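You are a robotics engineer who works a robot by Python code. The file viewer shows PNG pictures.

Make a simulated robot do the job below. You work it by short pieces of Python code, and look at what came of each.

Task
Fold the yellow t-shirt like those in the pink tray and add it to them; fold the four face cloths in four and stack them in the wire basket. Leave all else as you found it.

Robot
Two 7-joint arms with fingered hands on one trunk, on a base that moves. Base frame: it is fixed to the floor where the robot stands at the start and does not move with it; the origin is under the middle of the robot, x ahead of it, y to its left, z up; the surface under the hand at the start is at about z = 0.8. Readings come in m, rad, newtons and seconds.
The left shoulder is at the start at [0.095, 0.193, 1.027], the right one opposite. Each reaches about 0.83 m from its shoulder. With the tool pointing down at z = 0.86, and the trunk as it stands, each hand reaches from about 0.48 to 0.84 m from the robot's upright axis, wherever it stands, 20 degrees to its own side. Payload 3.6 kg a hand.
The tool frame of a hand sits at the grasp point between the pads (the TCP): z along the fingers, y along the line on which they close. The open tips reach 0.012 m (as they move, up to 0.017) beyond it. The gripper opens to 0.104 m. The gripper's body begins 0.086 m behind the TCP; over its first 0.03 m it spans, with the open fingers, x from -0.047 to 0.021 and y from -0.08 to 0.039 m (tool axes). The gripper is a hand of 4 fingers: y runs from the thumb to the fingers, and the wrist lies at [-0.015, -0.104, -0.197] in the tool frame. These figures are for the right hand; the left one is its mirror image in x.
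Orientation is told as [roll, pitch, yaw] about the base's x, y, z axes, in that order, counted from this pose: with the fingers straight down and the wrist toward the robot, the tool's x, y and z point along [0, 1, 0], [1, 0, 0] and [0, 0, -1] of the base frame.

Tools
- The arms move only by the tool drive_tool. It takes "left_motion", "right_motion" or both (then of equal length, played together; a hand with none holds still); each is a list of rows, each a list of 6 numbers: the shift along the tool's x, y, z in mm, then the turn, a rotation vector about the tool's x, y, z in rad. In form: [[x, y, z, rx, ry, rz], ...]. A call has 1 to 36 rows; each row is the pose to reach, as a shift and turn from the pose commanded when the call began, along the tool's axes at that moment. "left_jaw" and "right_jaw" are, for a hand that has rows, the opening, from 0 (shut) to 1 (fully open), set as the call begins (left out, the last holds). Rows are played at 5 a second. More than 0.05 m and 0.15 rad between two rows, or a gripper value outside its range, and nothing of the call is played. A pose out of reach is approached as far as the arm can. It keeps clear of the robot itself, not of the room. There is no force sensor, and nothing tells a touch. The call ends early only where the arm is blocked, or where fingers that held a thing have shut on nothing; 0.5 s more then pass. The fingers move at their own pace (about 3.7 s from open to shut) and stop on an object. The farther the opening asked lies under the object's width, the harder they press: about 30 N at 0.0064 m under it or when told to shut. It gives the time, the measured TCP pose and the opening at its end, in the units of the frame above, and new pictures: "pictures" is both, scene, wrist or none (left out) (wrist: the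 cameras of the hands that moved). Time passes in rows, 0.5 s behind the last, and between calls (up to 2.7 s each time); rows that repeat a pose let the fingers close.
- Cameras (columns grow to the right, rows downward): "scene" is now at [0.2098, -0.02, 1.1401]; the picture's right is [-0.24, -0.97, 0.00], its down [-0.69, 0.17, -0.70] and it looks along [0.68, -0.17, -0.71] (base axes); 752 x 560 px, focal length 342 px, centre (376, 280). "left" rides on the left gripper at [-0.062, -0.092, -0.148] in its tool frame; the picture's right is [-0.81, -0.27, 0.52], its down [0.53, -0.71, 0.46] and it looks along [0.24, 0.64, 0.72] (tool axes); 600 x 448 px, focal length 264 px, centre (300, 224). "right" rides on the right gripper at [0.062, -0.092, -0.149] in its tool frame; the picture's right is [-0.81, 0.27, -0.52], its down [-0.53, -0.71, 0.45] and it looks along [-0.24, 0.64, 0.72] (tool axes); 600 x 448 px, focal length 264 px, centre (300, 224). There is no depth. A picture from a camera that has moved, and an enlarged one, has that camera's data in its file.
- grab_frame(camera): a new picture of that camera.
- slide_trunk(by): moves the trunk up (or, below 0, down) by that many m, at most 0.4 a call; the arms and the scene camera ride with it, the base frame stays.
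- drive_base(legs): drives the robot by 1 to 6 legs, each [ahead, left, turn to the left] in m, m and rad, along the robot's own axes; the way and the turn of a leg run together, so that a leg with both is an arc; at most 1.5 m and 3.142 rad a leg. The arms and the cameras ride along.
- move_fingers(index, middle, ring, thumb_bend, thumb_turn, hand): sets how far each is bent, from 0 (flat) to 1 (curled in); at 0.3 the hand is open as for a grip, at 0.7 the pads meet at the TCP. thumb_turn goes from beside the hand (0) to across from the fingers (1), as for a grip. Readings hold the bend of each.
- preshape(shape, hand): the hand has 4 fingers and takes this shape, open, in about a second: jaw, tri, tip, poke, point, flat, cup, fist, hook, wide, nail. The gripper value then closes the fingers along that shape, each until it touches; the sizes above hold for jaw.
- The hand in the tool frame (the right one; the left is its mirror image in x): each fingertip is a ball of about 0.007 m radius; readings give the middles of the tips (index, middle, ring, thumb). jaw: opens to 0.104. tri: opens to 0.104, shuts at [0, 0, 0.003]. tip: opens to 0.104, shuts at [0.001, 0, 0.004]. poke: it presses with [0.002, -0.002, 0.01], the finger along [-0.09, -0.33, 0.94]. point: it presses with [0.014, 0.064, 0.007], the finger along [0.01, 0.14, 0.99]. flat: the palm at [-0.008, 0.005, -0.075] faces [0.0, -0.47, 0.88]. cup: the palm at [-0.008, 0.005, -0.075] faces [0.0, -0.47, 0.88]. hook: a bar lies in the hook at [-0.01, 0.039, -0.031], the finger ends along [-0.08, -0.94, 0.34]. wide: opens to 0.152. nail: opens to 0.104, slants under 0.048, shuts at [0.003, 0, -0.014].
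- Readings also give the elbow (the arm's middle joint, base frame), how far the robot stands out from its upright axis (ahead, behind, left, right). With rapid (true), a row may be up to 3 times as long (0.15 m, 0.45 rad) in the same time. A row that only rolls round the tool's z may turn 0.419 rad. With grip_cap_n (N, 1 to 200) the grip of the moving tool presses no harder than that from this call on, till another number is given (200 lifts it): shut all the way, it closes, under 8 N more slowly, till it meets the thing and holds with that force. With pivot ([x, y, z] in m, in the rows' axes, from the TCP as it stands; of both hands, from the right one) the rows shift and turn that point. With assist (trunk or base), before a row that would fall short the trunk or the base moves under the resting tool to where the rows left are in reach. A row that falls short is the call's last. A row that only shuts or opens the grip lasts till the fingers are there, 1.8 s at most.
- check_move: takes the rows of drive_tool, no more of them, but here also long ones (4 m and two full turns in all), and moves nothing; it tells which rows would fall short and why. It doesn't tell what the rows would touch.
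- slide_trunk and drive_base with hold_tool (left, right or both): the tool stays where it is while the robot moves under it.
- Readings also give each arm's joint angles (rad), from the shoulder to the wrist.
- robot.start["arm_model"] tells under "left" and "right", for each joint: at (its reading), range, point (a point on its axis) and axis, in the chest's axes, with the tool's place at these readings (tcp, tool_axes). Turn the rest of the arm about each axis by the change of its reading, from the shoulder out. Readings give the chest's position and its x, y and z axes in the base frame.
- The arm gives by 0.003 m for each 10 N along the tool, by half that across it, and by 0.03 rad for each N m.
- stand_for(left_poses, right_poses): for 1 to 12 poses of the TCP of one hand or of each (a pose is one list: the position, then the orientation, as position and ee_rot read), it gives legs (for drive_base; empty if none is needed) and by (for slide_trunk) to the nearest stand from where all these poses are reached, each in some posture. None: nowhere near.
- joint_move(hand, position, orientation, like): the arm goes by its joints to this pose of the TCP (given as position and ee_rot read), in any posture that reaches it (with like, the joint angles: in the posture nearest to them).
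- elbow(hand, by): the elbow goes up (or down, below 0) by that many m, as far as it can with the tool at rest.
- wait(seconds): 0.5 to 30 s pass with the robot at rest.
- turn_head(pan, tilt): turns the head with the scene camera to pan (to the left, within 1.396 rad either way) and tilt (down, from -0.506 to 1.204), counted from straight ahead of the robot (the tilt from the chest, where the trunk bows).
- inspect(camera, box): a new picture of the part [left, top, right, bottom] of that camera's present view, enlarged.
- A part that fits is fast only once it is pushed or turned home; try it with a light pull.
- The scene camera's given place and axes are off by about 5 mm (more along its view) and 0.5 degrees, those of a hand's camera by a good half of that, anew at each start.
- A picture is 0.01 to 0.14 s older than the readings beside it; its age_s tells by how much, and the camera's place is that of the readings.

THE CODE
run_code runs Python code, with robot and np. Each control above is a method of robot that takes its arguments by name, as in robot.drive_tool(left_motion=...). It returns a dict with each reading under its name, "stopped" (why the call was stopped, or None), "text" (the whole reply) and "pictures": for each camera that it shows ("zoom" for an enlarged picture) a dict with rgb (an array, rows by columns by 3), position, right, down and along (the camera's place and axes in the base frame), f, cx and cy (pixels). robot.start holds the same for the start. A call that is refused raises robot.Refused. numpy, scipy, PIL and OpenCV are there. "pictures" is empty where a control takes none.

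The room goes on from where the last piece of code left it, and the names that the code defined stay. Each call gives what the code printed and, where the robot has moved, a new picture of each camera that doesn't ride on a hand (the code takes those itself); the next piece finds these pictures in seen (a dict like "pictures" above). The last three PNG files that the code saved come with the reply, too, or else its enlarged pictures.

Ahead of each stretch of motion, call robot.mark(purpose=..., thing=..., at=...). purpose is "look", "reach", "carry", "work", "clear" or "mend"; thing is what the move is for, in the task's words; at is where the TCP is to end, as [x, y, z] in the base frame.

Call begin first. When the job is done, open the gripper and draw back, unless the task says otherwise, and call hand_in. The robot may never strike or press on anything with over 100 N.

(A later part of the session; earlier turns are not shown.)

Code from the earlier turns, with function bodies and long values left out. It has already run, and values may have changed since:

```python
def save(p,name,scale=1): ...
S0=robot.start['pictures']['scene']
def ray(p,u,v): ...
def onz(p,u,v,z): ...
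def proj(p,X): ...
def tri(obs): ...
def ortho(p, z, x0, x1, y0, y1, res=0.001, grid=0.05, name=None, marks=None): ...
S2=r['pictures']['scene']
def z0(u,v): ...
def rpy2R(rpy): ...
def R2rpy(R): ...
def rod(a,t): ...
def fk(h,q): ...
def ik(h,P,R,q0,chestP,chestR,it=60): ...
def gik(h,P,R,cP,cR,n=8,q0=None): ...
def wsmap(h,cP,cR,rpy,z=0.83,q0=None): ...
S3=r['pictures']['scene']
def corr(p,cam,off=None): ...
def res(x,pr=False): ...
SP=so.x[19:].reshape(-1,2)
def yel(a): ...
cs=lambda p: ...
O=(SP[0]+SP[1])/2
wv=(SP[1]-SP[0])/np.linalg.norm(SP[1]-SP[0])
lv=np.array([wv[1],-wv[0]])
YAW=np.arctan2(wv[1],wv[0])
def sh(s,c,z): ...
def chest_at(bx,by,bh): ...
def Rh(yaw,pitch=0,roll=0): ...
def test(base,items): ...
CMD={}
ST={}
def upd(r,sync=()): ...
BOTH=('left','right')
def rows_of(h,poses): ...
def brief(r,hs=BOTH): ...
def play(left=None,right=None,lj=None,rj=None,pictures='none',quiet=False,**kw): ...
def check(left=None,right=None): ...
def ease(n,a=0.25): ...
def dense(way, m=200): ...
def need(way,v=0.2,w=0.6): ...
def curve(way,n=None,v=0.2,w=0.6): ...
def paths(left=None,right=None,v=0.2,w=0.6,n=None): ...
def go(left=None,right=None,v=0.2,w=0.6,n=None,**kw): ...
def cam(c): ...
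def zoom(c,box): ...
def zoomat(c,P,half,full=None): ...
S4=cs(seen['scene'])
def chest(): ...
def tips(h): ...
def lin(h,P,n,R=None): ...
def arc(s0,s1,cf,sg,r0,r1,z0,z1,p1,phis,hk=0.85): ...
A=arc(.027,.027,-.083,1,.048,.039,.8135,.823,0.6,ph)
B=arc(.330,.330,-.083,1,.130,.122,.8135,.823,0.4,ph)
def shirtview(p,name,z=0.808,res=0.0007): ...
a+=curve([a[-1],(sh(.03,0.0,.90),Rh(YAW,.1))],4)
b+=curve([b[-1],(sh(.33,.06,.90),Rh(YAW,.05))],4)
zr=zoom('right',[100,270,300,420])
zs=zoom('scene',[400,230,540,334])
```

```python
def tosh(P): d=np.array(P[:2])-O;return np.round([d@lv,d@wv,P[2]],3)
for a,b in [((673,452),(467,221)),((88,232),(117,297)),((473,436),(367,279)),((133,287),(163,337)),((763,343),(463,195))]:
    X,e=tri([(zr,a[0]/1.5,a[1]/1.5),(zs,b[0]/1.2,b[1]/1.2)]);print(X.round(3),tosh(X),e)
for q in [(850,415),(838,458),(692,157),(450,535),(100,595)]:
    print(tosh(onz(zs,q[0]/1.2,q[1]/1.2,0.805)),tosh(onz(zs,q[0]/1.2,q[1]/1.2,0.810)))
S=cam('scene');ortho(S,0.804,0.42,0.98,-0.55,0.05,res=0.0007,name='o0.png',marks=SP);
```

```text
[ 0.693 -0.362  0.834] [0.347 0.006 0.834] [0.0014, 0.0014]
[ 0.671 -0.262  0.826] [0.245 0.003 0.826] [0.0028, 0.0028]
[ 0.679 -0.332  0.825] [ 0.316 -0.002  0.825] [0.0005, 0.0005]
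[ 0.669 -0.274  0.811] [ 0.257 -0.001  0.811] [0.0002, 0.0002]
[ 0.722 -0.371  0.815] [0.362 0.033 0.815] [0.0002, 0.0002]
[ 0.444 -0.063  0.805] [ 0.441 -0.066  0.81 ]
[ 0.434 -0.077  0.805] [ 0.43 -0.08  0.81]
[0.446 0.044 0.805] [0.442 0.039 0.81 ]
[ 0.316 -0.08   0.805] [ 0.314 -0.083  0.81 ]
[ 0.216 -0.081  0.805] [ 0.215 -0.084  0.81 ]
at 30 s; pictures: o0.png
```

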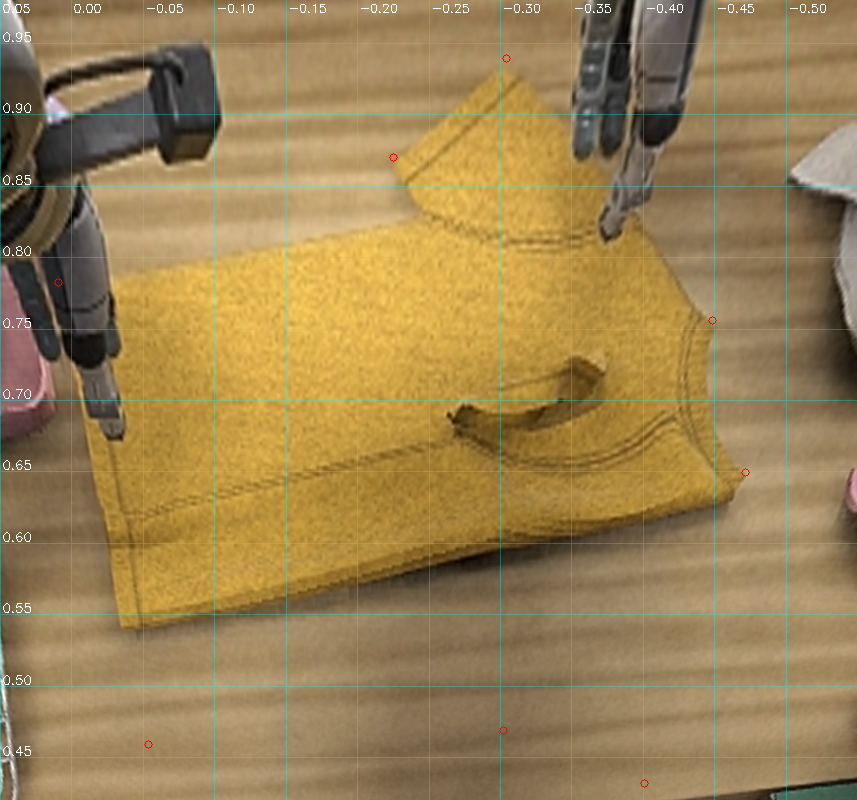

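```python
robot.mark(purpose='mend', thing='curled sleeve of the yellow t-shirt', at=sh(.315,.07,.825).round(3).tolist())
a=curve([CMD['right'],(sh(.32,-.02,.875),Rh(YAW,.15)),(sh(.315,-.05,.845),Rh(YAW,.25)),(sh(.315,-.046,.832),Rh(YAW,.25))],v=0.15)
a+=curve([a[-1],(sh(.315,.0,.829),Rh(YAW,.2)),(sh(.315,.065,.825),Rh(YAW,.1)),(sh(.318,.085,.835),Rh(YAW,.05)),(sh(.325,.095,.875),Rh(YAW,0))],v=0.08)
check(right=a)
r=play(right=a)
zr=zoom('right',[60,230,330,432]);zs=zoom('scene',[400,200,560,320])
```

```text
check: every row is in reach
right fingertips at the last pose, as now bent (base frame): [[0.799, -0.312, 0.871], [0.801, -0.329, 0.871], [0.805, -0.345, 0.875], [0.751, -0.328, 0.872]]
right [0.7755, -0.323, 0.8749] [0.002, 0.003, 0.188] w 0.0359 err mm [-0.7  0.  -0.1] q [1.86, 0.7, -1.69, 1.25, 1.09, -0.79, 0.74] el [0.446, -0.517, 1.145]
["right joints allow a turn about the tool's z of: [1.396, -1.047]"]
at 34 s; pictures: scene, 069_zoom.png, 070_zoom.png
```

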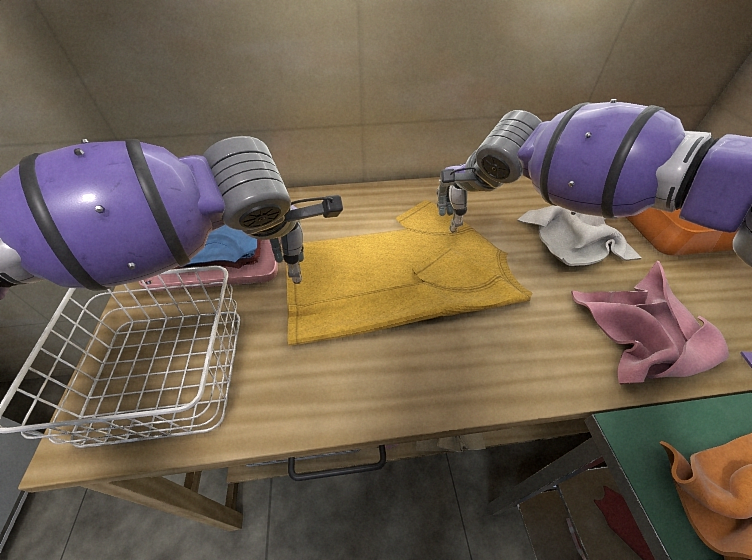

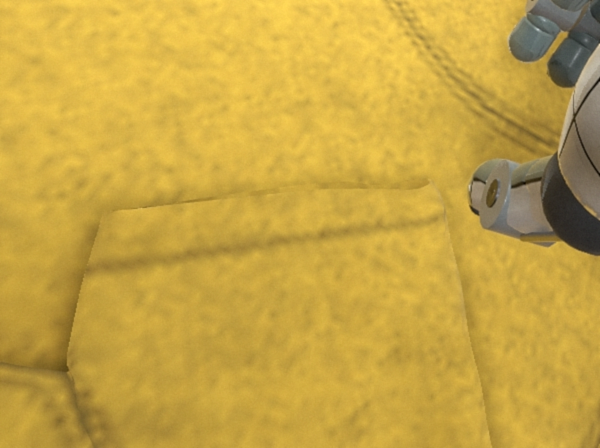

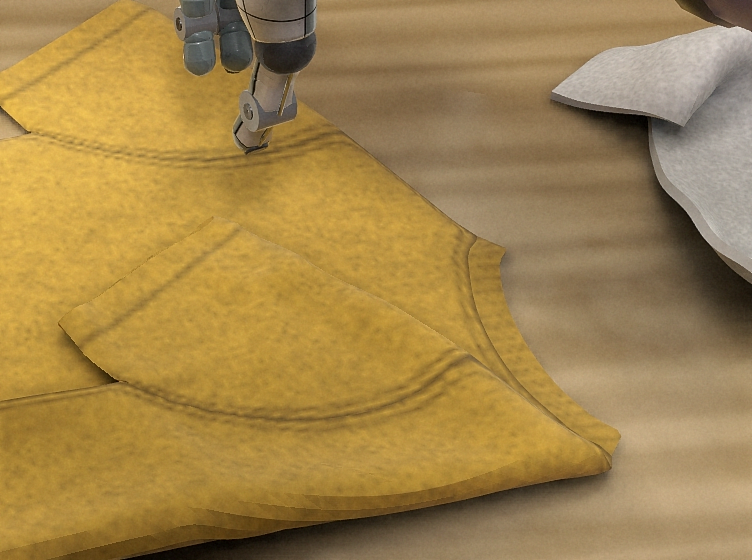

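```python
robot.mark(purpose='reach', thing='yellow t-shirt', at=sh(.33,.225,.82).round(3).tolist())
r=upd(robot.drive_base(legs=[[0.11,0,0]]),BOTH);print(r['robot x, y, heading'],r['stopped']);brief(r)
L6=cam('left');R6=cam('right');save(L6,'l0.png',1.5);save(R6,'r0.png',1.5)
S=zoom('scene',[240,200,600,468]);ortho(S,0.804,0.48,0.98,-0.55,0.05,res=0.0007,name='o0.png',marks=SP);
```

```text
[0.1838, -0.1796, 0.143] None
left [0.7336, -0.0362, 0.8989] [0.0, 0.103, 0.189] w 0.0355 err mm [0. 0. 0.] q [1.82, 0.54, -1.57, 1.7, 0.86, -1.32, 1.3] el [0.475, 0.193, 1.133]
right [0.8826, -0.3077, 0.8744] [0.002, 0.0, 0.19] w 0.0359 err mm [0. 0. 0.] q [1.86, 0.7, -1.69, 1.25, 1.08, -0.79, 0.75] el [0.552, -0.502, 1.145]
at 35 s; pictures: scene, l0.png, r0.png, o0.png
```

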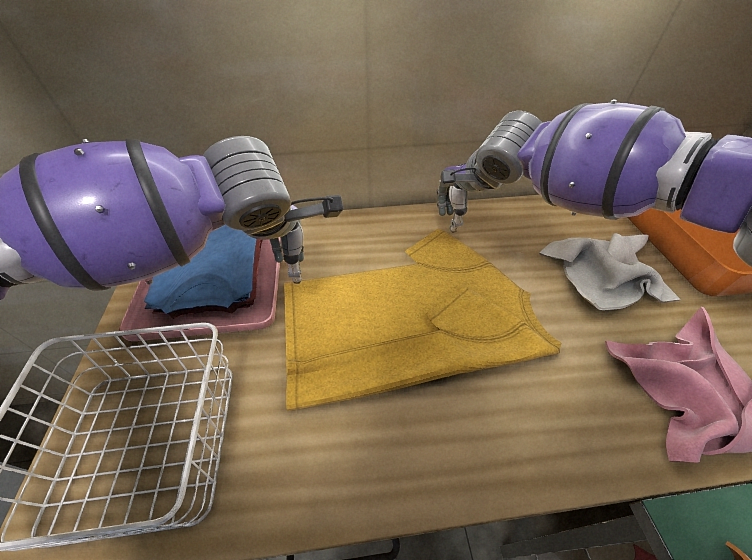

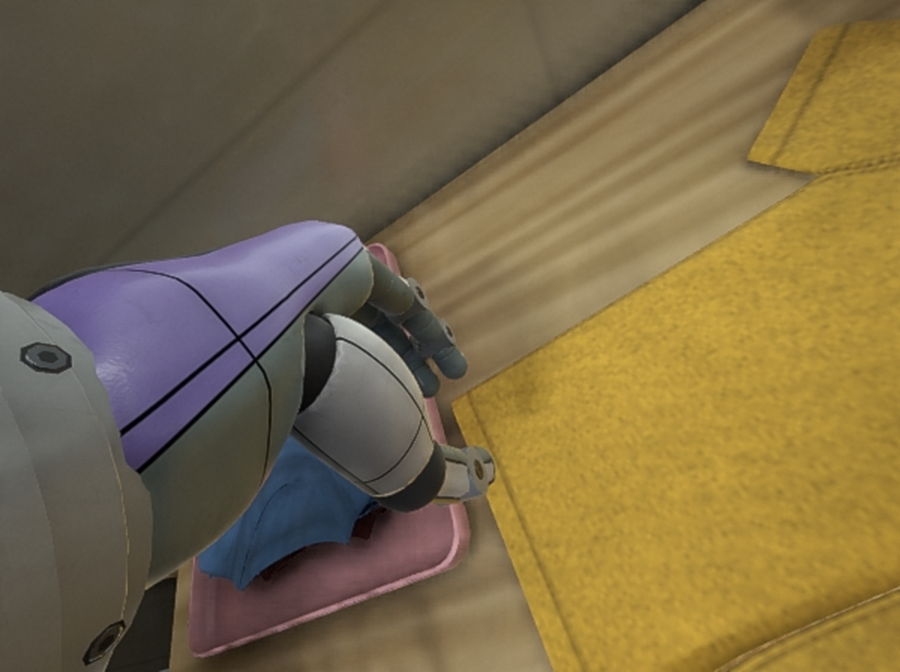

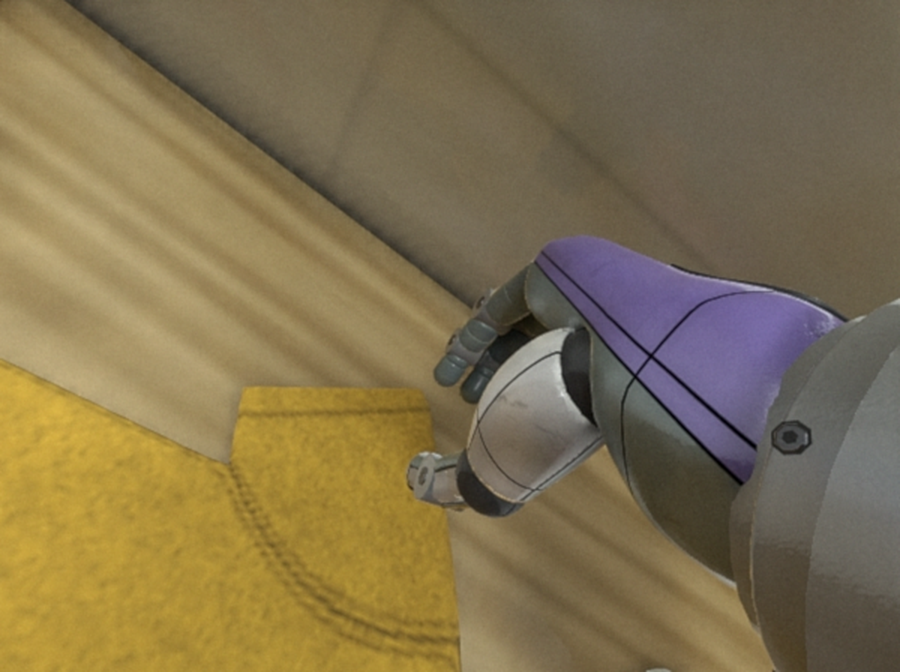

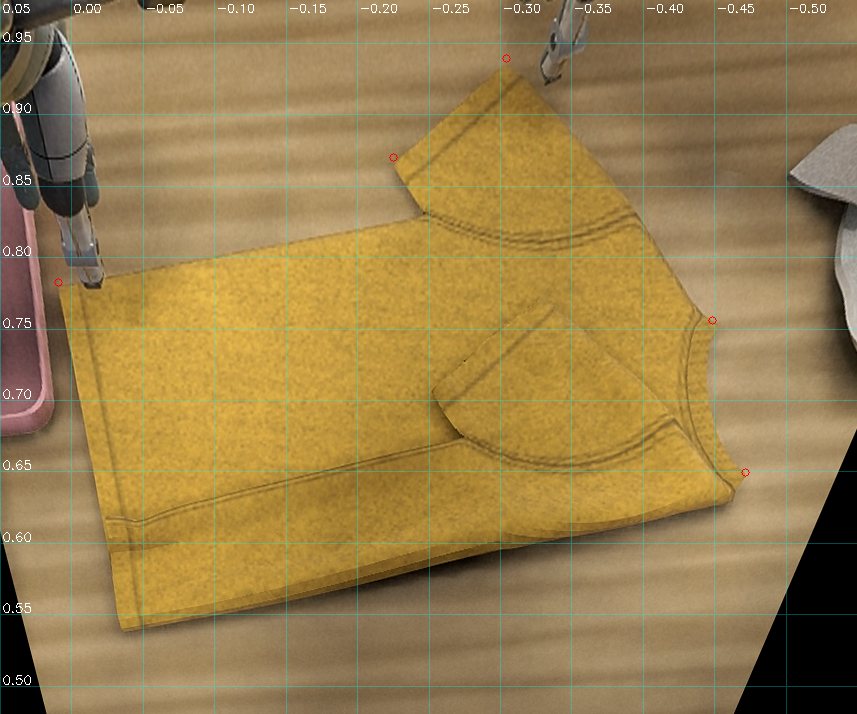

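```python
# basket rim corners: far-right, near-right, far-left, near-left
print(tri([(cs(S0),488/2,385/2),(cs(S3),188,117),(S4,226,268),(cs(S2),449,262)]))
print(tri([(cs(S0),535/2,655/2),(cs(S3),249,232),(S4,200,408),(cs(S2),446,402)]))
print(tri([(cs(S0),62/2,468/2),(cs(S3),26,180),(S4,80,280),(cs(S2),293,253)]))
print(tri([(cs(S3),66,315),(S4,4,428),(cs(S2),212,370)]))
a=paths(left=[(sh(.033,.142,.84),Rh(YAW)),(sh(.033,.142,.8115),Rh(YAW))],right=[(sh(.328,.223,.84),Rh(YAW)),(sh(.328,.223,.8115),Rh(YAW))],v=0.08)
check(**a)
r=play(**a)
zr=zoom('right',[170,190,370,340]);zl=zoom('left',[220,200,420,350])
```

```text
(array([0.60954645, 0.05140134, 0.91271481]), [0.002, 0.0069, 0.0022, 0.0067])
(array([0.40116839, 0.02851993, 0.90551742]), [0.0013, 0.0043, 0.0037, 0.0063])
(array([0.59243678, 0.2712053 , 0.90557549]), [0.0043, 0.0055, 0.002, 0.0018])
(array([0.37987317, 0.24120804, 0.90552907]), [0.0045, 0.0039, 0.0007])
check: every row is in reach
left fingertips at the last pose, as now bent (base frame): [[0.791, -0.03, 0.808], [0.788, -0.013, 0.808], [0.786, 0.003, 0.812], [0.741, -0.033, 0.809]]
right fingertips at the last pose, as now bent (base frame): [[0.925, -0.291, 0.808], [0.928, -0.308, 0.808], [0.932, -0.324, 0.812], [0.877, -0.307, 0.809]]
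left [0.7665, -0.0276, 0.8131] [0.0, -0.002, 0.187] w 0.0355 err mm [-0.4 -0.2  1.6] q [1.68, 0.47, -1.64, 1.5, 0.61, -1.11, 1.36] el [0.474, 0.174, 1.088]
right [0.9024, -0.3021, 0.8135] [0.002, -0.002, 0.189] w 0.0363 err mm [-0.1 -0.4  2. ] q [1.74, 0.56, -1.67, 0.98, 1.11, -0.66, 0.64] el [0.562, -0.463, 1.109]
["left joints allow a turn about the tool's z of: [0.698, -1.571]", "right joints allow a turn about the tool's z of: [1.047, -0.175]"]
at 37 s; pictures: scene, 079_zoom.png, 080_zoom.png
```

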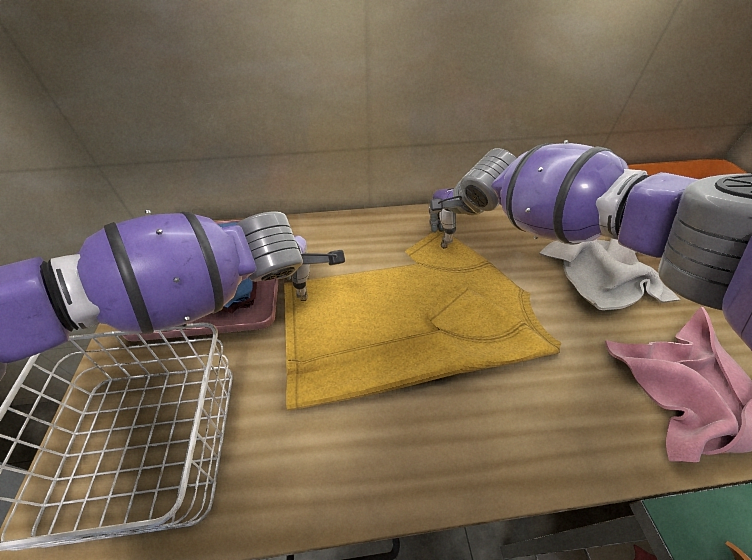

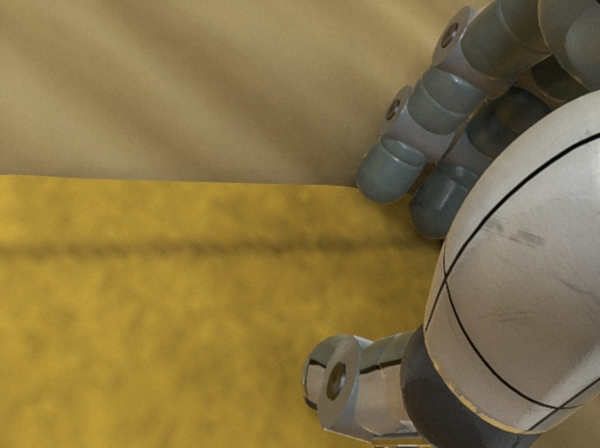

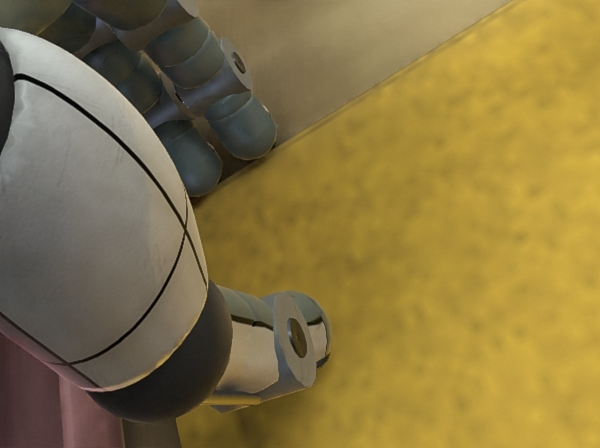

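```python
a=lin('left',sh(.033,.126,.8115),6);b=lin('right',sh(.328,.207,.8115),6)
r=play(left=a+a[-1:]*2,right=b+b[-1:]*2,lj=0,rj=0,grip_cap_n=14)
print(r['left_fingertips'],r['right_fingertips'])
zr=zoom('right',[170,190,370,340]);zl=zoom('left',[220,200,420,350])
```

```text
left [0.751, -0.0304, 0.8144] [-0.002, -0.002, 0.189] w 0.0 err mm [-0.2  0.1  2.9] q [1.67, 0.5, -1.64, 1.58, 0.59, -1.14, 1.4] el [0.469, 0.181, 1.087]
right [0.8874, -0.3043, 0.8147] [0.004, -0.005, 0.19] w 0.0 err mm [0.6 0.4 3.2] q [1.74, 0.62, -1.68, 1.1, 1.04, -0.68, 0.74] el [0.555, -0.48, 1.111]
["left joints allow a turn about the tool's z of: [0.873, -1.745]", "right joints allow a turn about the tool's z of: [1.222, -0.175]"]
[[-0.0054, 0.0052, 0.0055], [0.0125, 0.0019, 0.0048], [0.0269, -0.0006, 0.0012], [0.0002, -0.0103, 0.0036]] [[0.0056, 0.0049, 0.0051], [-0.0113, 0.0031, 0.0043], [-0.0273, -0.0004, 0.0008], [-0.0001, -0.0093, 0.005]]
at 40 s; pictures: scene, 083_zoom.png, 084_zoom.png
```

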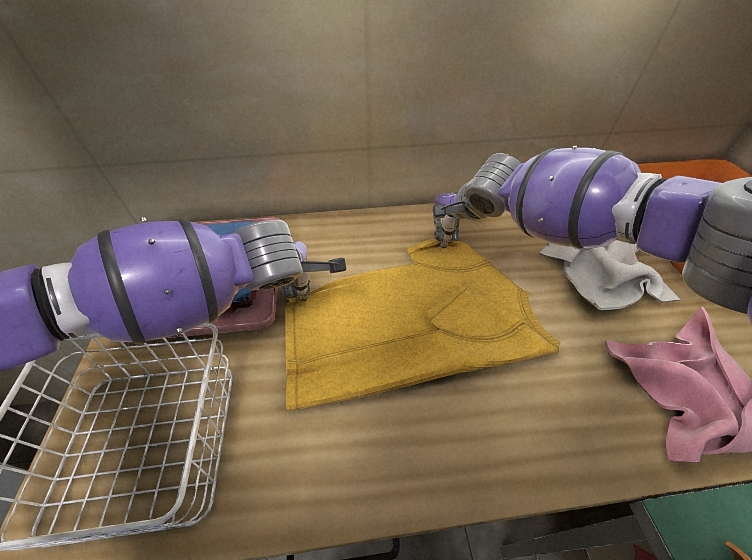

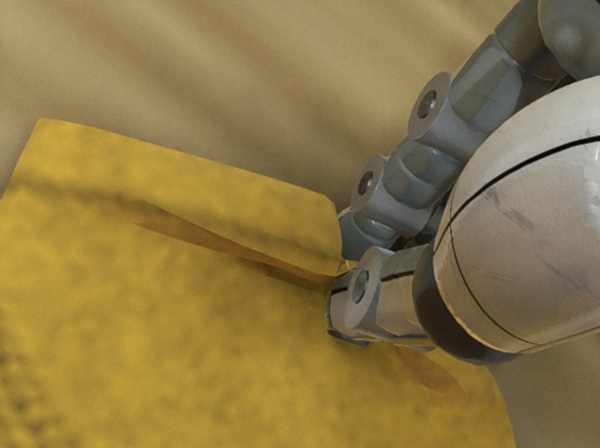

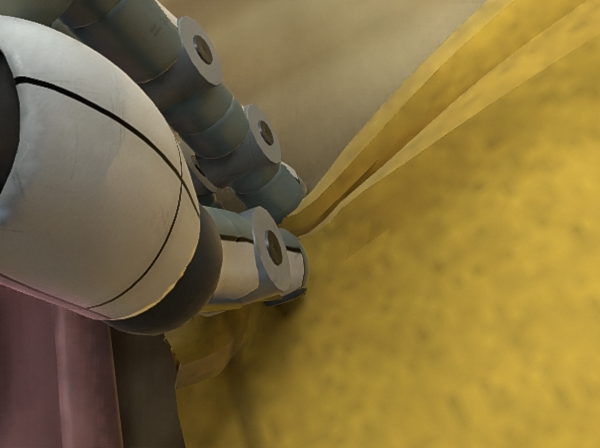

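```python
ph=ease(16)*np.pi
A=arc(.033,.033,.086,-1,.040,.035,.8135,.823,-0.35,ph);B=arc(.328,.328,.086,-1,.121,.106,.8135,.830,-0.6,ph)
check(left=A,right=B)
robot.mark(purpose='work', thing='yellow t-shirt', at=B[-1][0].round(3).tolist())
r=play(left=A,right=B)
shirtview(zoom('scene',[240,200,600,468]),'o0.png')
save(cam('left'),'l0.png',1.5);save(cam('right'),'r0.png',1.5)
```

```text
check: every row is in reach
left fingertips at the last pose, as now bent (base frame): [[0.685, -0.048, 0.821], [0.677, -0.032, 0.82], [0.671, -0.019, 0.824], [0.672, -0.046, 0.818]]
right fingertips at the last pose, as now bent (base frame): [[0.669, -0.341, 0.829], [0.67, -0.357, 0.829], [0.669, -0.374, 0.829], [0.659, -0.349, 0.822]]
left [0.6775, -0.0449, 0.824] [-0.002, -0.347, 0.192] w 0.0 err mm [-0.  -0.2  1. ] q [1.52, 0.6, -1.76, 2.0, -0.03, -1.44, 1.76] el [0.433, 0.205, 1.054]
right [0.6627, -0.3476, 0.8298] [-0.004, -0.6, 0.194] w 0.0 err mm [-1.2  0.2 -0.2] q [1.25, 1.23, -1.75, 2.2, -0.73, -1.08, 2.0] el [0.405, -0.63, 1.096]
["left joints allow a turn about the tool's z of: [6.283, -1.396]", "right joints allow a turn about the tool's z of: [1.745, -5.061]"]
at 44 s; pictures: scene, o0.png, l0.png, r0.png
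```

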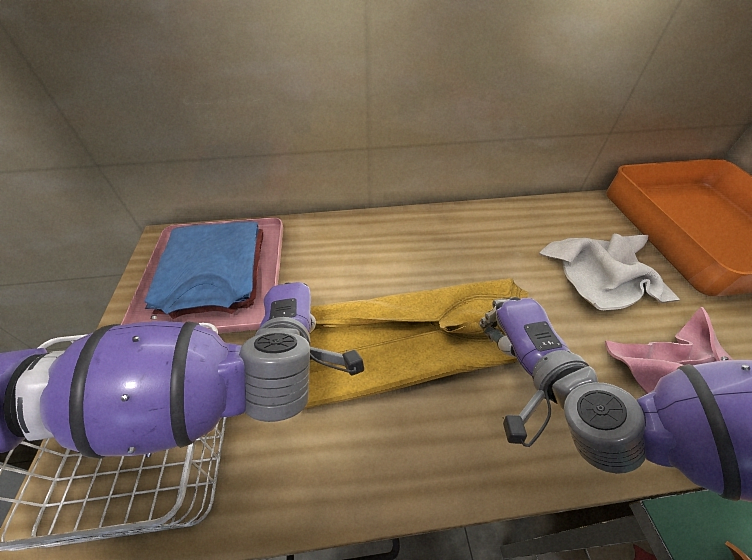

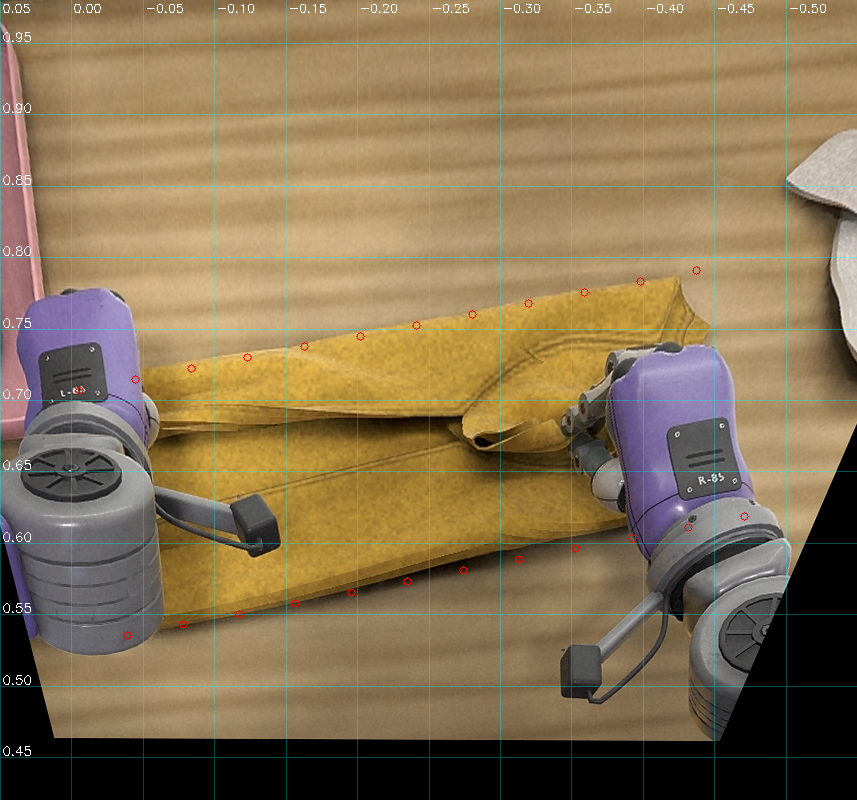

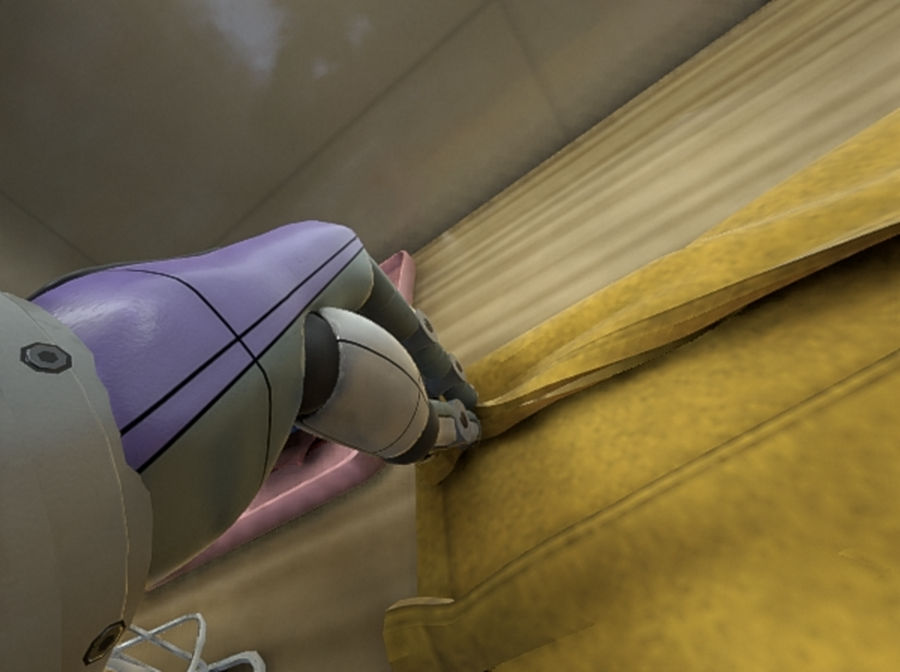

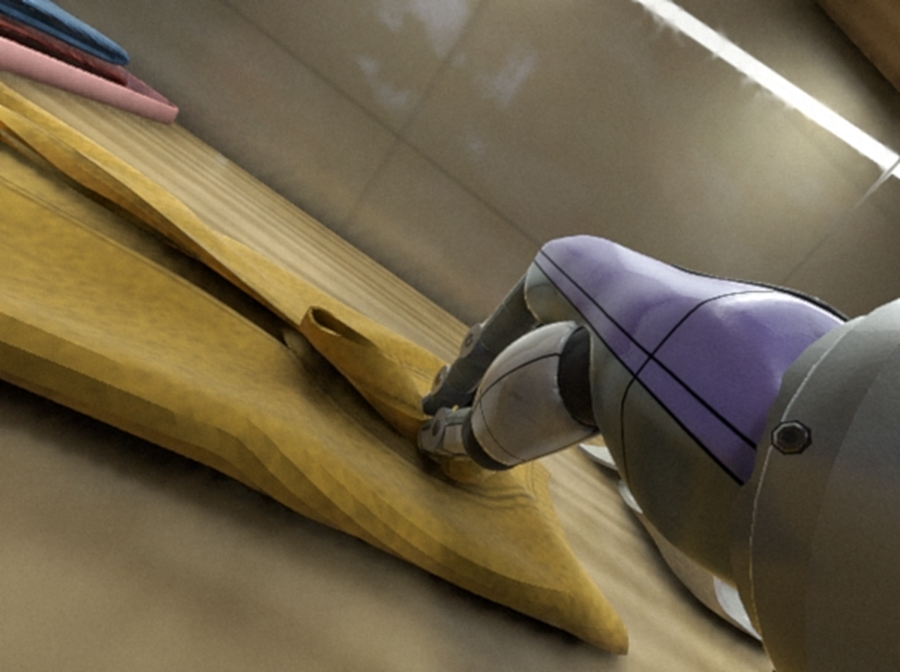

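```python
robot.mark(purpose='clear', thing='yellow t-shirt', at=sh(.33,-.08,.89).round(3).tolist())
a=curve([CMD['left'],(sh(.033,.045,.829),Rh(YAW,-.05))],6);b=curve([CMD['right'],(sh(.328,-.025,.838),Rh(YAW,-.1))],6)
a+=curve([a[-1],(sh(.033,.02,.828),Rh(YAW,.08)),(sh(.033,-.008,.828),Rh(YAW,.1)),(sh(.035,-.02,.88),Rh(YAW,.1))],9)
b+=curve([b[-1],(sh(.322,-.05,.837),Rh(YAW,.1)),(sh(.322,-.09,.836),Rh(YAW,.15)),(sh(.325,-.10,.88),Rh(YAW,.2))],9)
t=check(left=a,right=b)
if 'short' not in t:
    r=play(left=a,right=b,lj=.33,rj=.33)
    shirtview(zoom('scene',[240,200,600,468]),'o0.png')
    save(cam('left'),'l0.png',1.5);save(cam('right'),'r0.png',1.5)
```

```text
check: every row is in reach
left fingertips at the last pose, as now bent (base frame): [[0.614, -0.064, 0.875], [0.607, -0.05, 0.876], [0.602, -0.035, 0.881], [0.6, -0.062, 0.878]]
right fingertips at the last pose, as now bent (base frame): [[0.586, -0.354, 0.874], [0.588, -0.37, 0.876], [0.589, -0.387, 0.879], [0.576, -0.362, 0.878]]
left [0.6079, -0.0609, 0.8807] [0.003, 0.101, 0.192] w 0.0335 err mm [-0.3 -0.7  0.7] q [1.71, 0.64, -1.6, 2.18, 0.69, -1.56, 1.61] el [0.45, 0.217, 1.106]
right [0.5846, -0.3604, 0.8801] [0.0, 0.199, 0.192] w 0.0351 err mm [-0.2 -0.3  0.1] q [1.75, 1.36, -1.68, 2.42, 0.82, -1.17, 1.18] el [0.409, -0.644, 1.161]
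["left joints allow a turn about the tool's z of: [4.189, -1.571]", "right joints allow a turn about the tool's z of: [1.745, -4.014]"]
at 48 s; pictures: scene, o0.png, l0.png, r0.png
```

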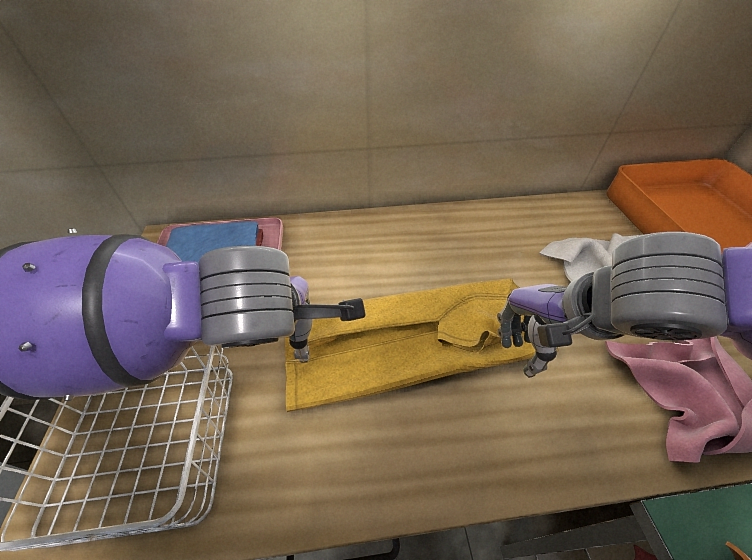

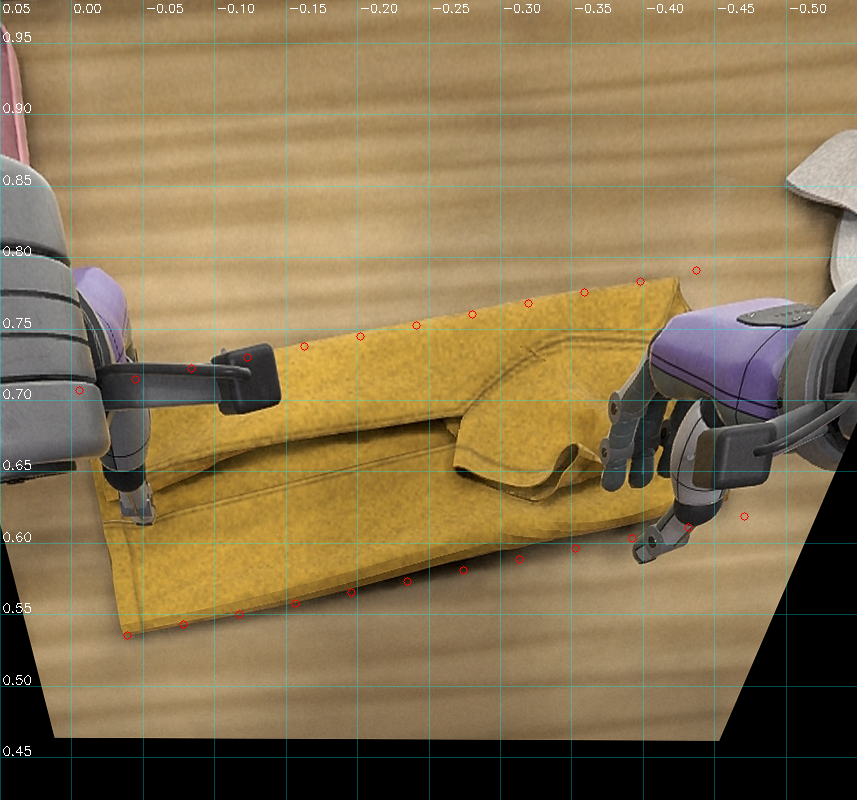

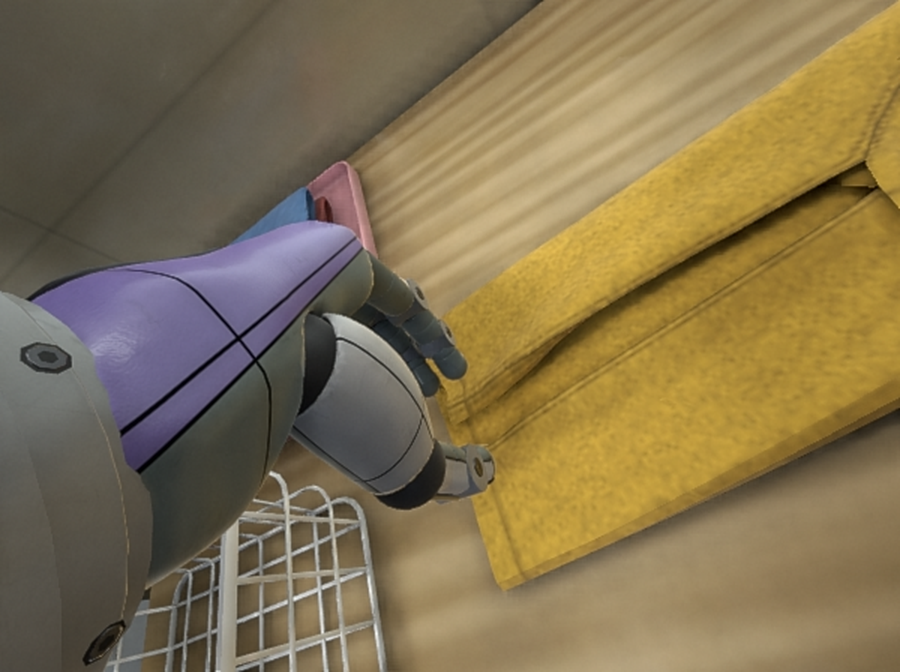

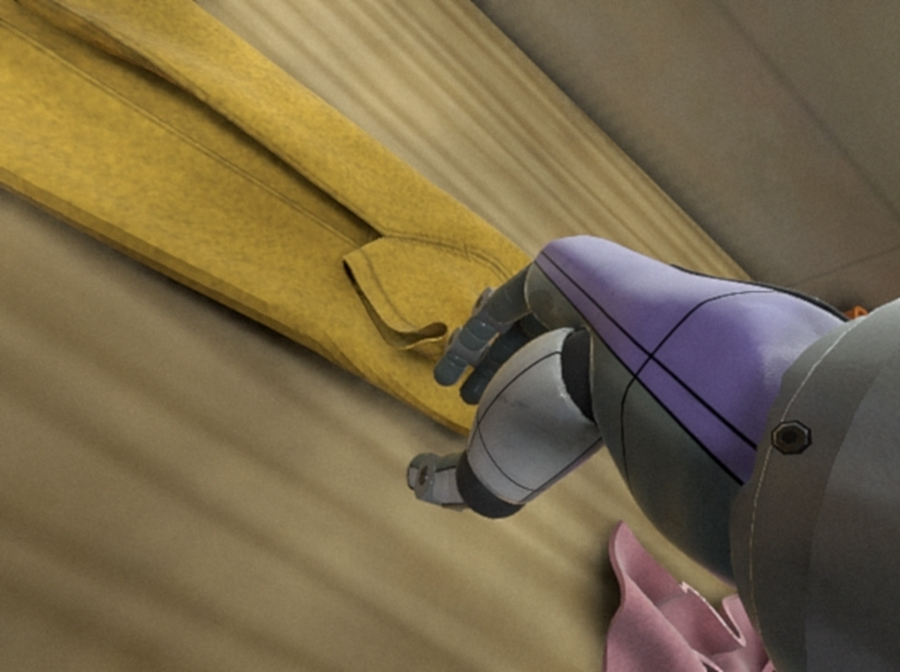

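```python
YR=YAW+np.pi/2;YL=YAW-np.pi/2
robot.mark(purpose='reach', thing='collar of the yellow t-shirt', at=sh(.40,.011,.815).round(3).tolist())
pp=paths(left=[(sh(-.02,-.01,.97),Rh(YAW-0.6)),(sh(-.13,0.0,1.0),Rh(YL+0.1))],right=[(sh(.38,-.03,.885),Rh(YAW+0.8,.05)),(sh(.40,.011,.85),Rh(YR,-.05))])
full=dict(left=pp['left'],right=pp['right']+curve([pp['right'][-1],(sh(.385,.011,.815),Rh(YR,-.05)),(sh(.42,.011,.83),Rh(YR)),(sh(.26,.011,.96),Rh(YR,.25)),(sh(.11,.011,.835),Rh(YR,.55)),(sh(.02,.011,.84),Rh(YR,.0))],20))
t=check(**full)
if 'short' not in t:
    r=play(**pp,rj=.43,lj=.55)
    save(cam('left'),'l0.png',1.5);R7=cam('right');save(R7,'r0.png',1.5)
    shirtview(zoom('scene',[240,200,600,468]),'o0.png')
```

```text
check: every row is in reach
left fingertips at the last pose, as now bent (base frame): [[0.597, 0.08, 0.997], [0.613, 0.085, 0.997], [0.629, 0.089, 1.0], [0.589, 0.129, 0.998]]
right fingertips at the last pose, as now bent (base frame): [[0.625, -0.016, 0.837], [0.642, -0.014, 0.836], [0.657, -0.011, 0.839], [0.64, -0.064, 0.837]]
left [0.5961, 0.1049, 1.0005] [0.002, -0.007, -1.276] w 0.0554 err mm [-0.4 -0.7  0.5] q [1.91, 1.22, -1.4, 1.86, 2.03, -1.18, -0.87] el [0.312, 0.32, 1.18]
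right [0.7078, -0.4128, 0.8502] [0.0, -0.047, 1.763] w 0.0449 err mm [-0.2 -0.2  0.2] q [1.69, 1.06, -1.56, 1.28, 2.23, -1.22, -1.64] el [0.479, -0.593, 1.134]
["left joints allow a turn about the tool's z of: [2.443, -3.316]", "right joints allow a turn about the tool's z of: [0.873, -1.745]"]
at 51 s; pictures: scene, l0.png, r0.png, o0.png
```

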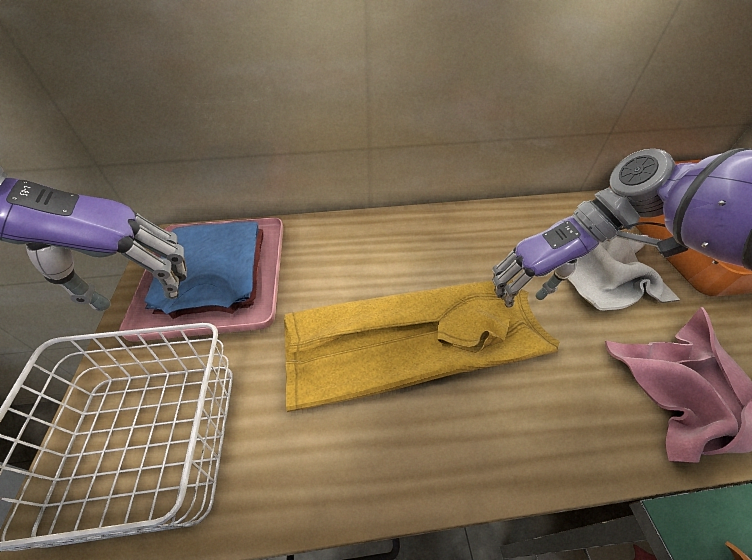

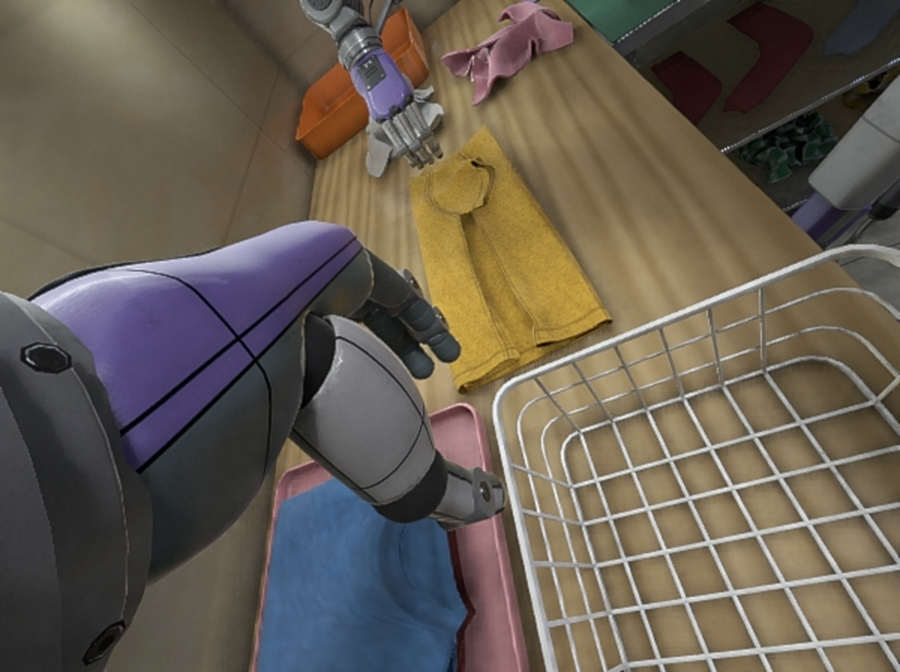

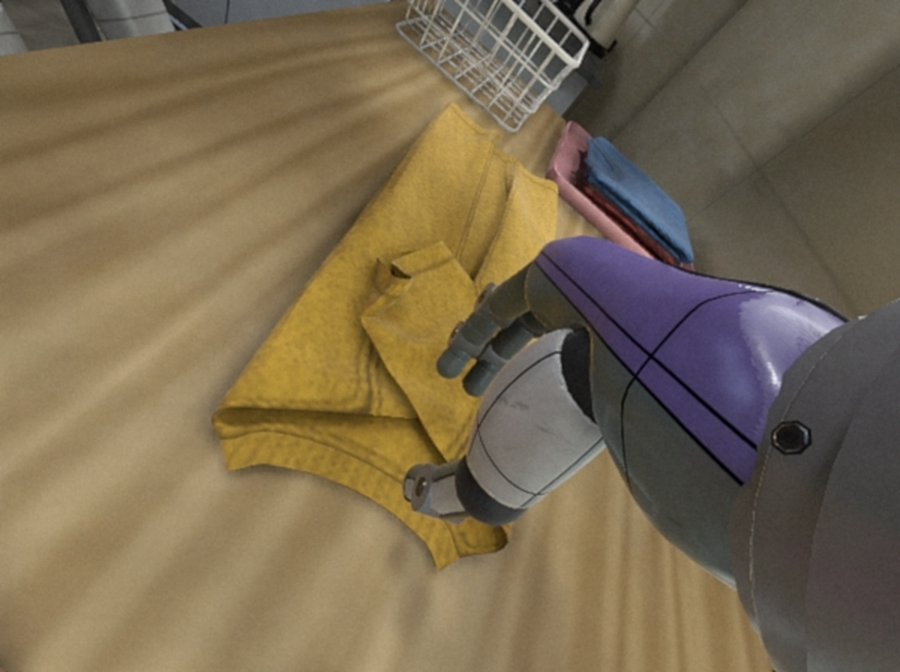

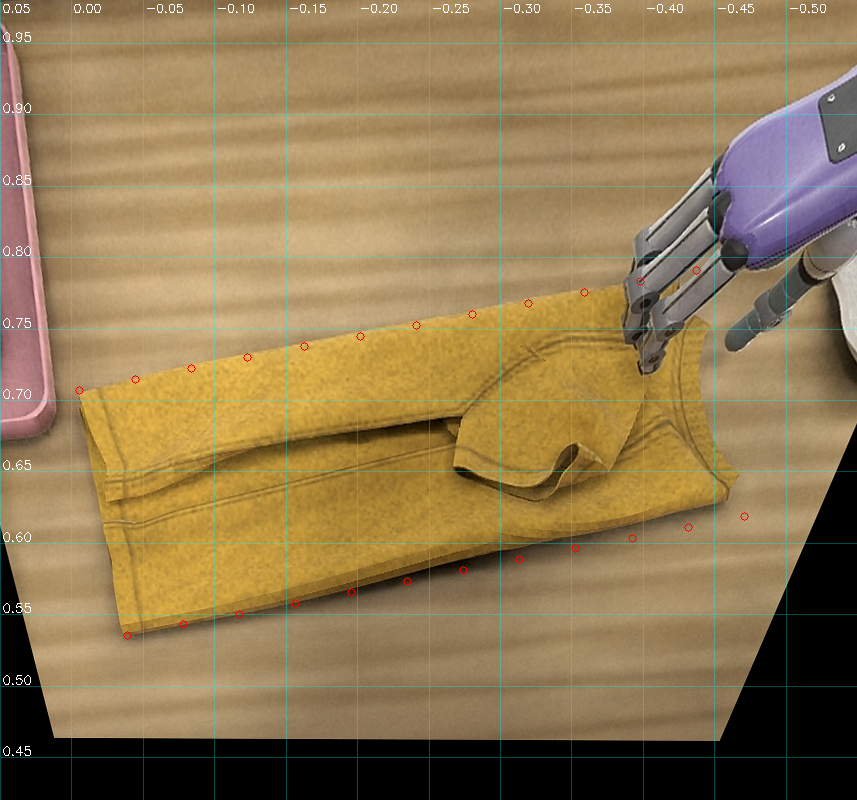

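```python
def tips_at(h,P,R): return np.array(ST[h+'_fingertips'])@R.T+np.array(P)
T=tips_at('right',sh(.398,.008,.8135),Rh(YR,-.05));print([tosh(t) for t in T])
ortho(R7,0.81,0.58,0.82,-0.5,-0.24,res=0.0003,name='o0.png',marks=T);
zs=zoom('scene',[420,260,580,379])
```

```text
[array([0.368, 0.002, 0.812]), array([0.369, 0.018, 0.811]), array([0.368, 0.036, 0.815]), array([0.428, 0.007, 0.809])]
at 51 s; pictures: o0.png
```

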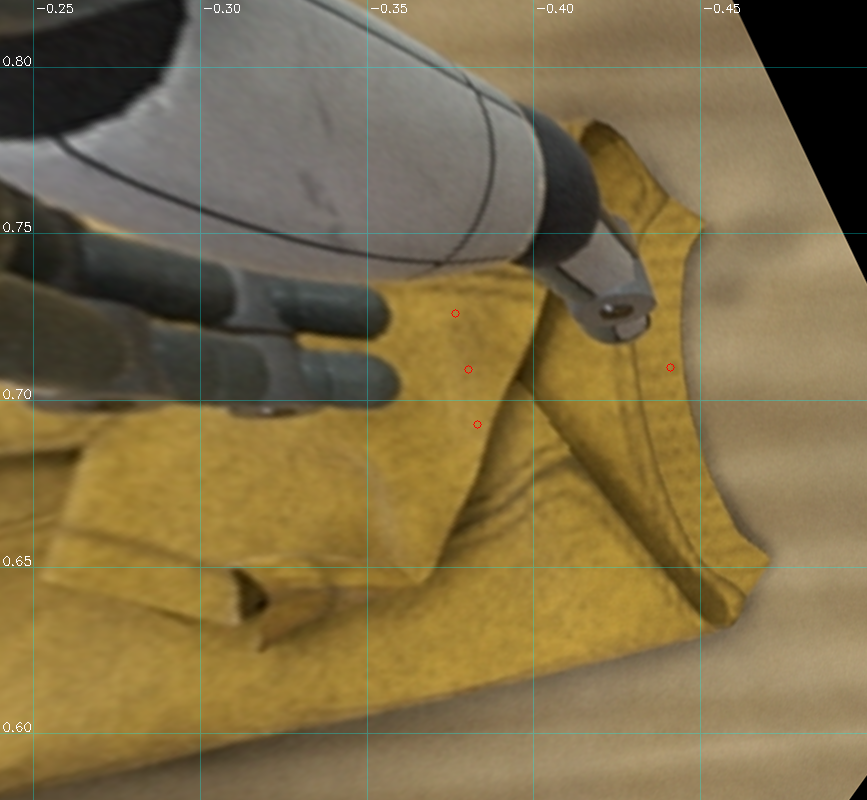

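```python
r=go(right=[(sh(.396,.007,.8135),Rh(YR,-.05))],v=0.06)
b=lin('right',sh(.374,.007,.8135),8,Rh(YR,-.02))
r=play(right=b+b[-1:]*2,rj=0)
print(r['right_fingertips'])
zr=zoom('right',[130,170,400,372]);zs=zoom('scene',[420,260,580,379])
```

```text
right [0.7032, -0.4097, 0.8152] [0.0, -0.049, 1.759] w 0.0445 err mm [-0.1 -0.2  1.7] q [1.61, 1.03, -1.55, 1.24, 2.23, -1.17, -1.7] el [0.481, -0.587, 1.118]
["right joints allow a turn about the tool's z of: [0.873, -1.745]"]
right [0.6998, -0.3867, 0.8165] [-0.003, -0.023, 1.761] w 0.0 err mm [0.7 1.2 3. ] q [1.67, 1.03, -1.62, 1.33, 2.2, -1.09, -1.61] el [0.485, -0.586, 1.123]
["right joints allow a turn about the tool's z of: [0.698, -1.92]"]
[[0.0057, 0.0023, 0.0034], [-0.0114, 0.0027, 0.0038], [-0.0268, -0.0005, 0.0], [-0.0014, -0.0112, 0.0041]]
at 55 s; pictures: scene, 107_zoom.png, 108_zoom.png
```

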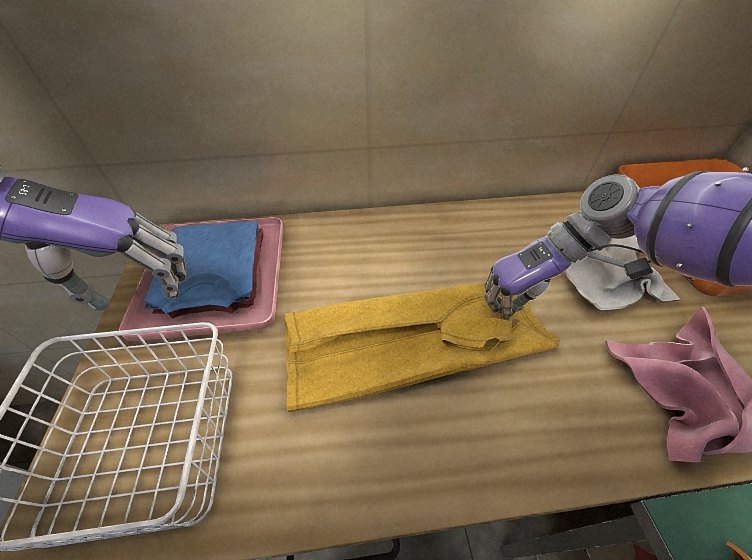

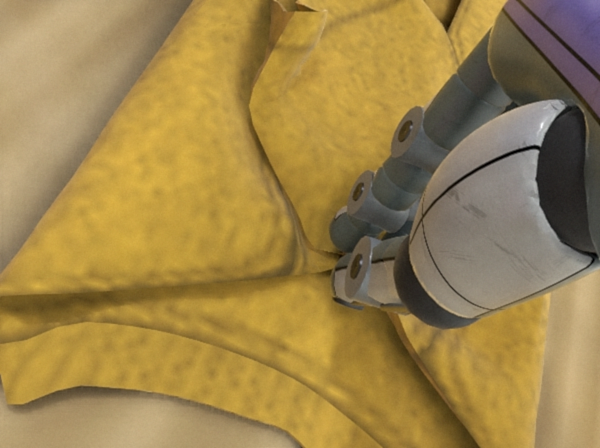

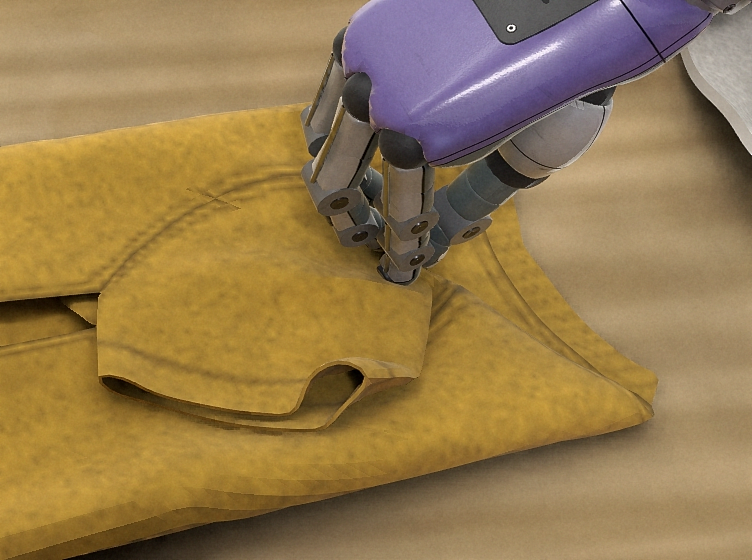

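```python
robot.mark(purpose='mend', thing='grip on the collar of the yellow t-shirt', at=sh(.376,.007,.814).round(3).tolist())
b=curve([CMD['right'],(sh(.385,.007,.822),Rh(YR,-.06)),(sh(.400,.007,.823),Rh(YR,-.11))],8)+[(sh(.400,.007,.817),Rh(YR,-.115)),(sh(.400,.007,.812),Rh(YR,-.115))]
r=play(right=b,rj=.45);print([tosh(t) for t in tips('right')],tips('right')[:,2].round(4))
b=lin('right',sh(.377,.007,.812),8,Rh(YR,-.23))
r=play(right=b+b[-1:]*2,rj=0)
print(r['right_fingertips'],tips('right')[:,2].round(4))
zr=zoom('right',[130,170,400,372]);zs=zoom('scene',[420,260,580,379])
```

```text
right [0.7045, -0.4137, 0.8158] [-0.003, -0.115, 1.759] w 0.0468 err mm [ 0.4 -0.3  3.8] q [1.6, 1.03, -1.54, 1.17, 2.32, -1.21, -1.78] el [0.481, -0.586, 1.113]
["right joints allow a turn about the tool's z of: [0.873, -1.571]"]
[array([0.369, 0.002, 0.815]), array([0.37 , 0.019, 0.816]), array([0.37 , 0.034, 0.819]), array([0.431, 0.007, 0.81 ])] [0.815  0.8161 0.8186 0.8096]
right [0.7003, -0.3917, 0.8156] [0.0, -0.23, 1.759] w 0.0 err mm [ 0.6 -0.9  3.6] q [1.54, 1.0, -1.49, 1.13, 2.41, -1.24, -1.84] el [0.483, -0.58, 1.101]
["right joints allow a turn about the tool's z of: [1.047, -1.571]"]
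[[0.0049, 0.0001, 0.0024], [-0.0112, -0.0003, 0.004], [-0.0278, -0.0002, 0.0003], [-0.0015, -0.0102, 0.0043]] [0.8133 0.8116 0.8153 0.8091]
at 60 s; pictures: scene, 112_zoom.png, 113_zoom.png
```

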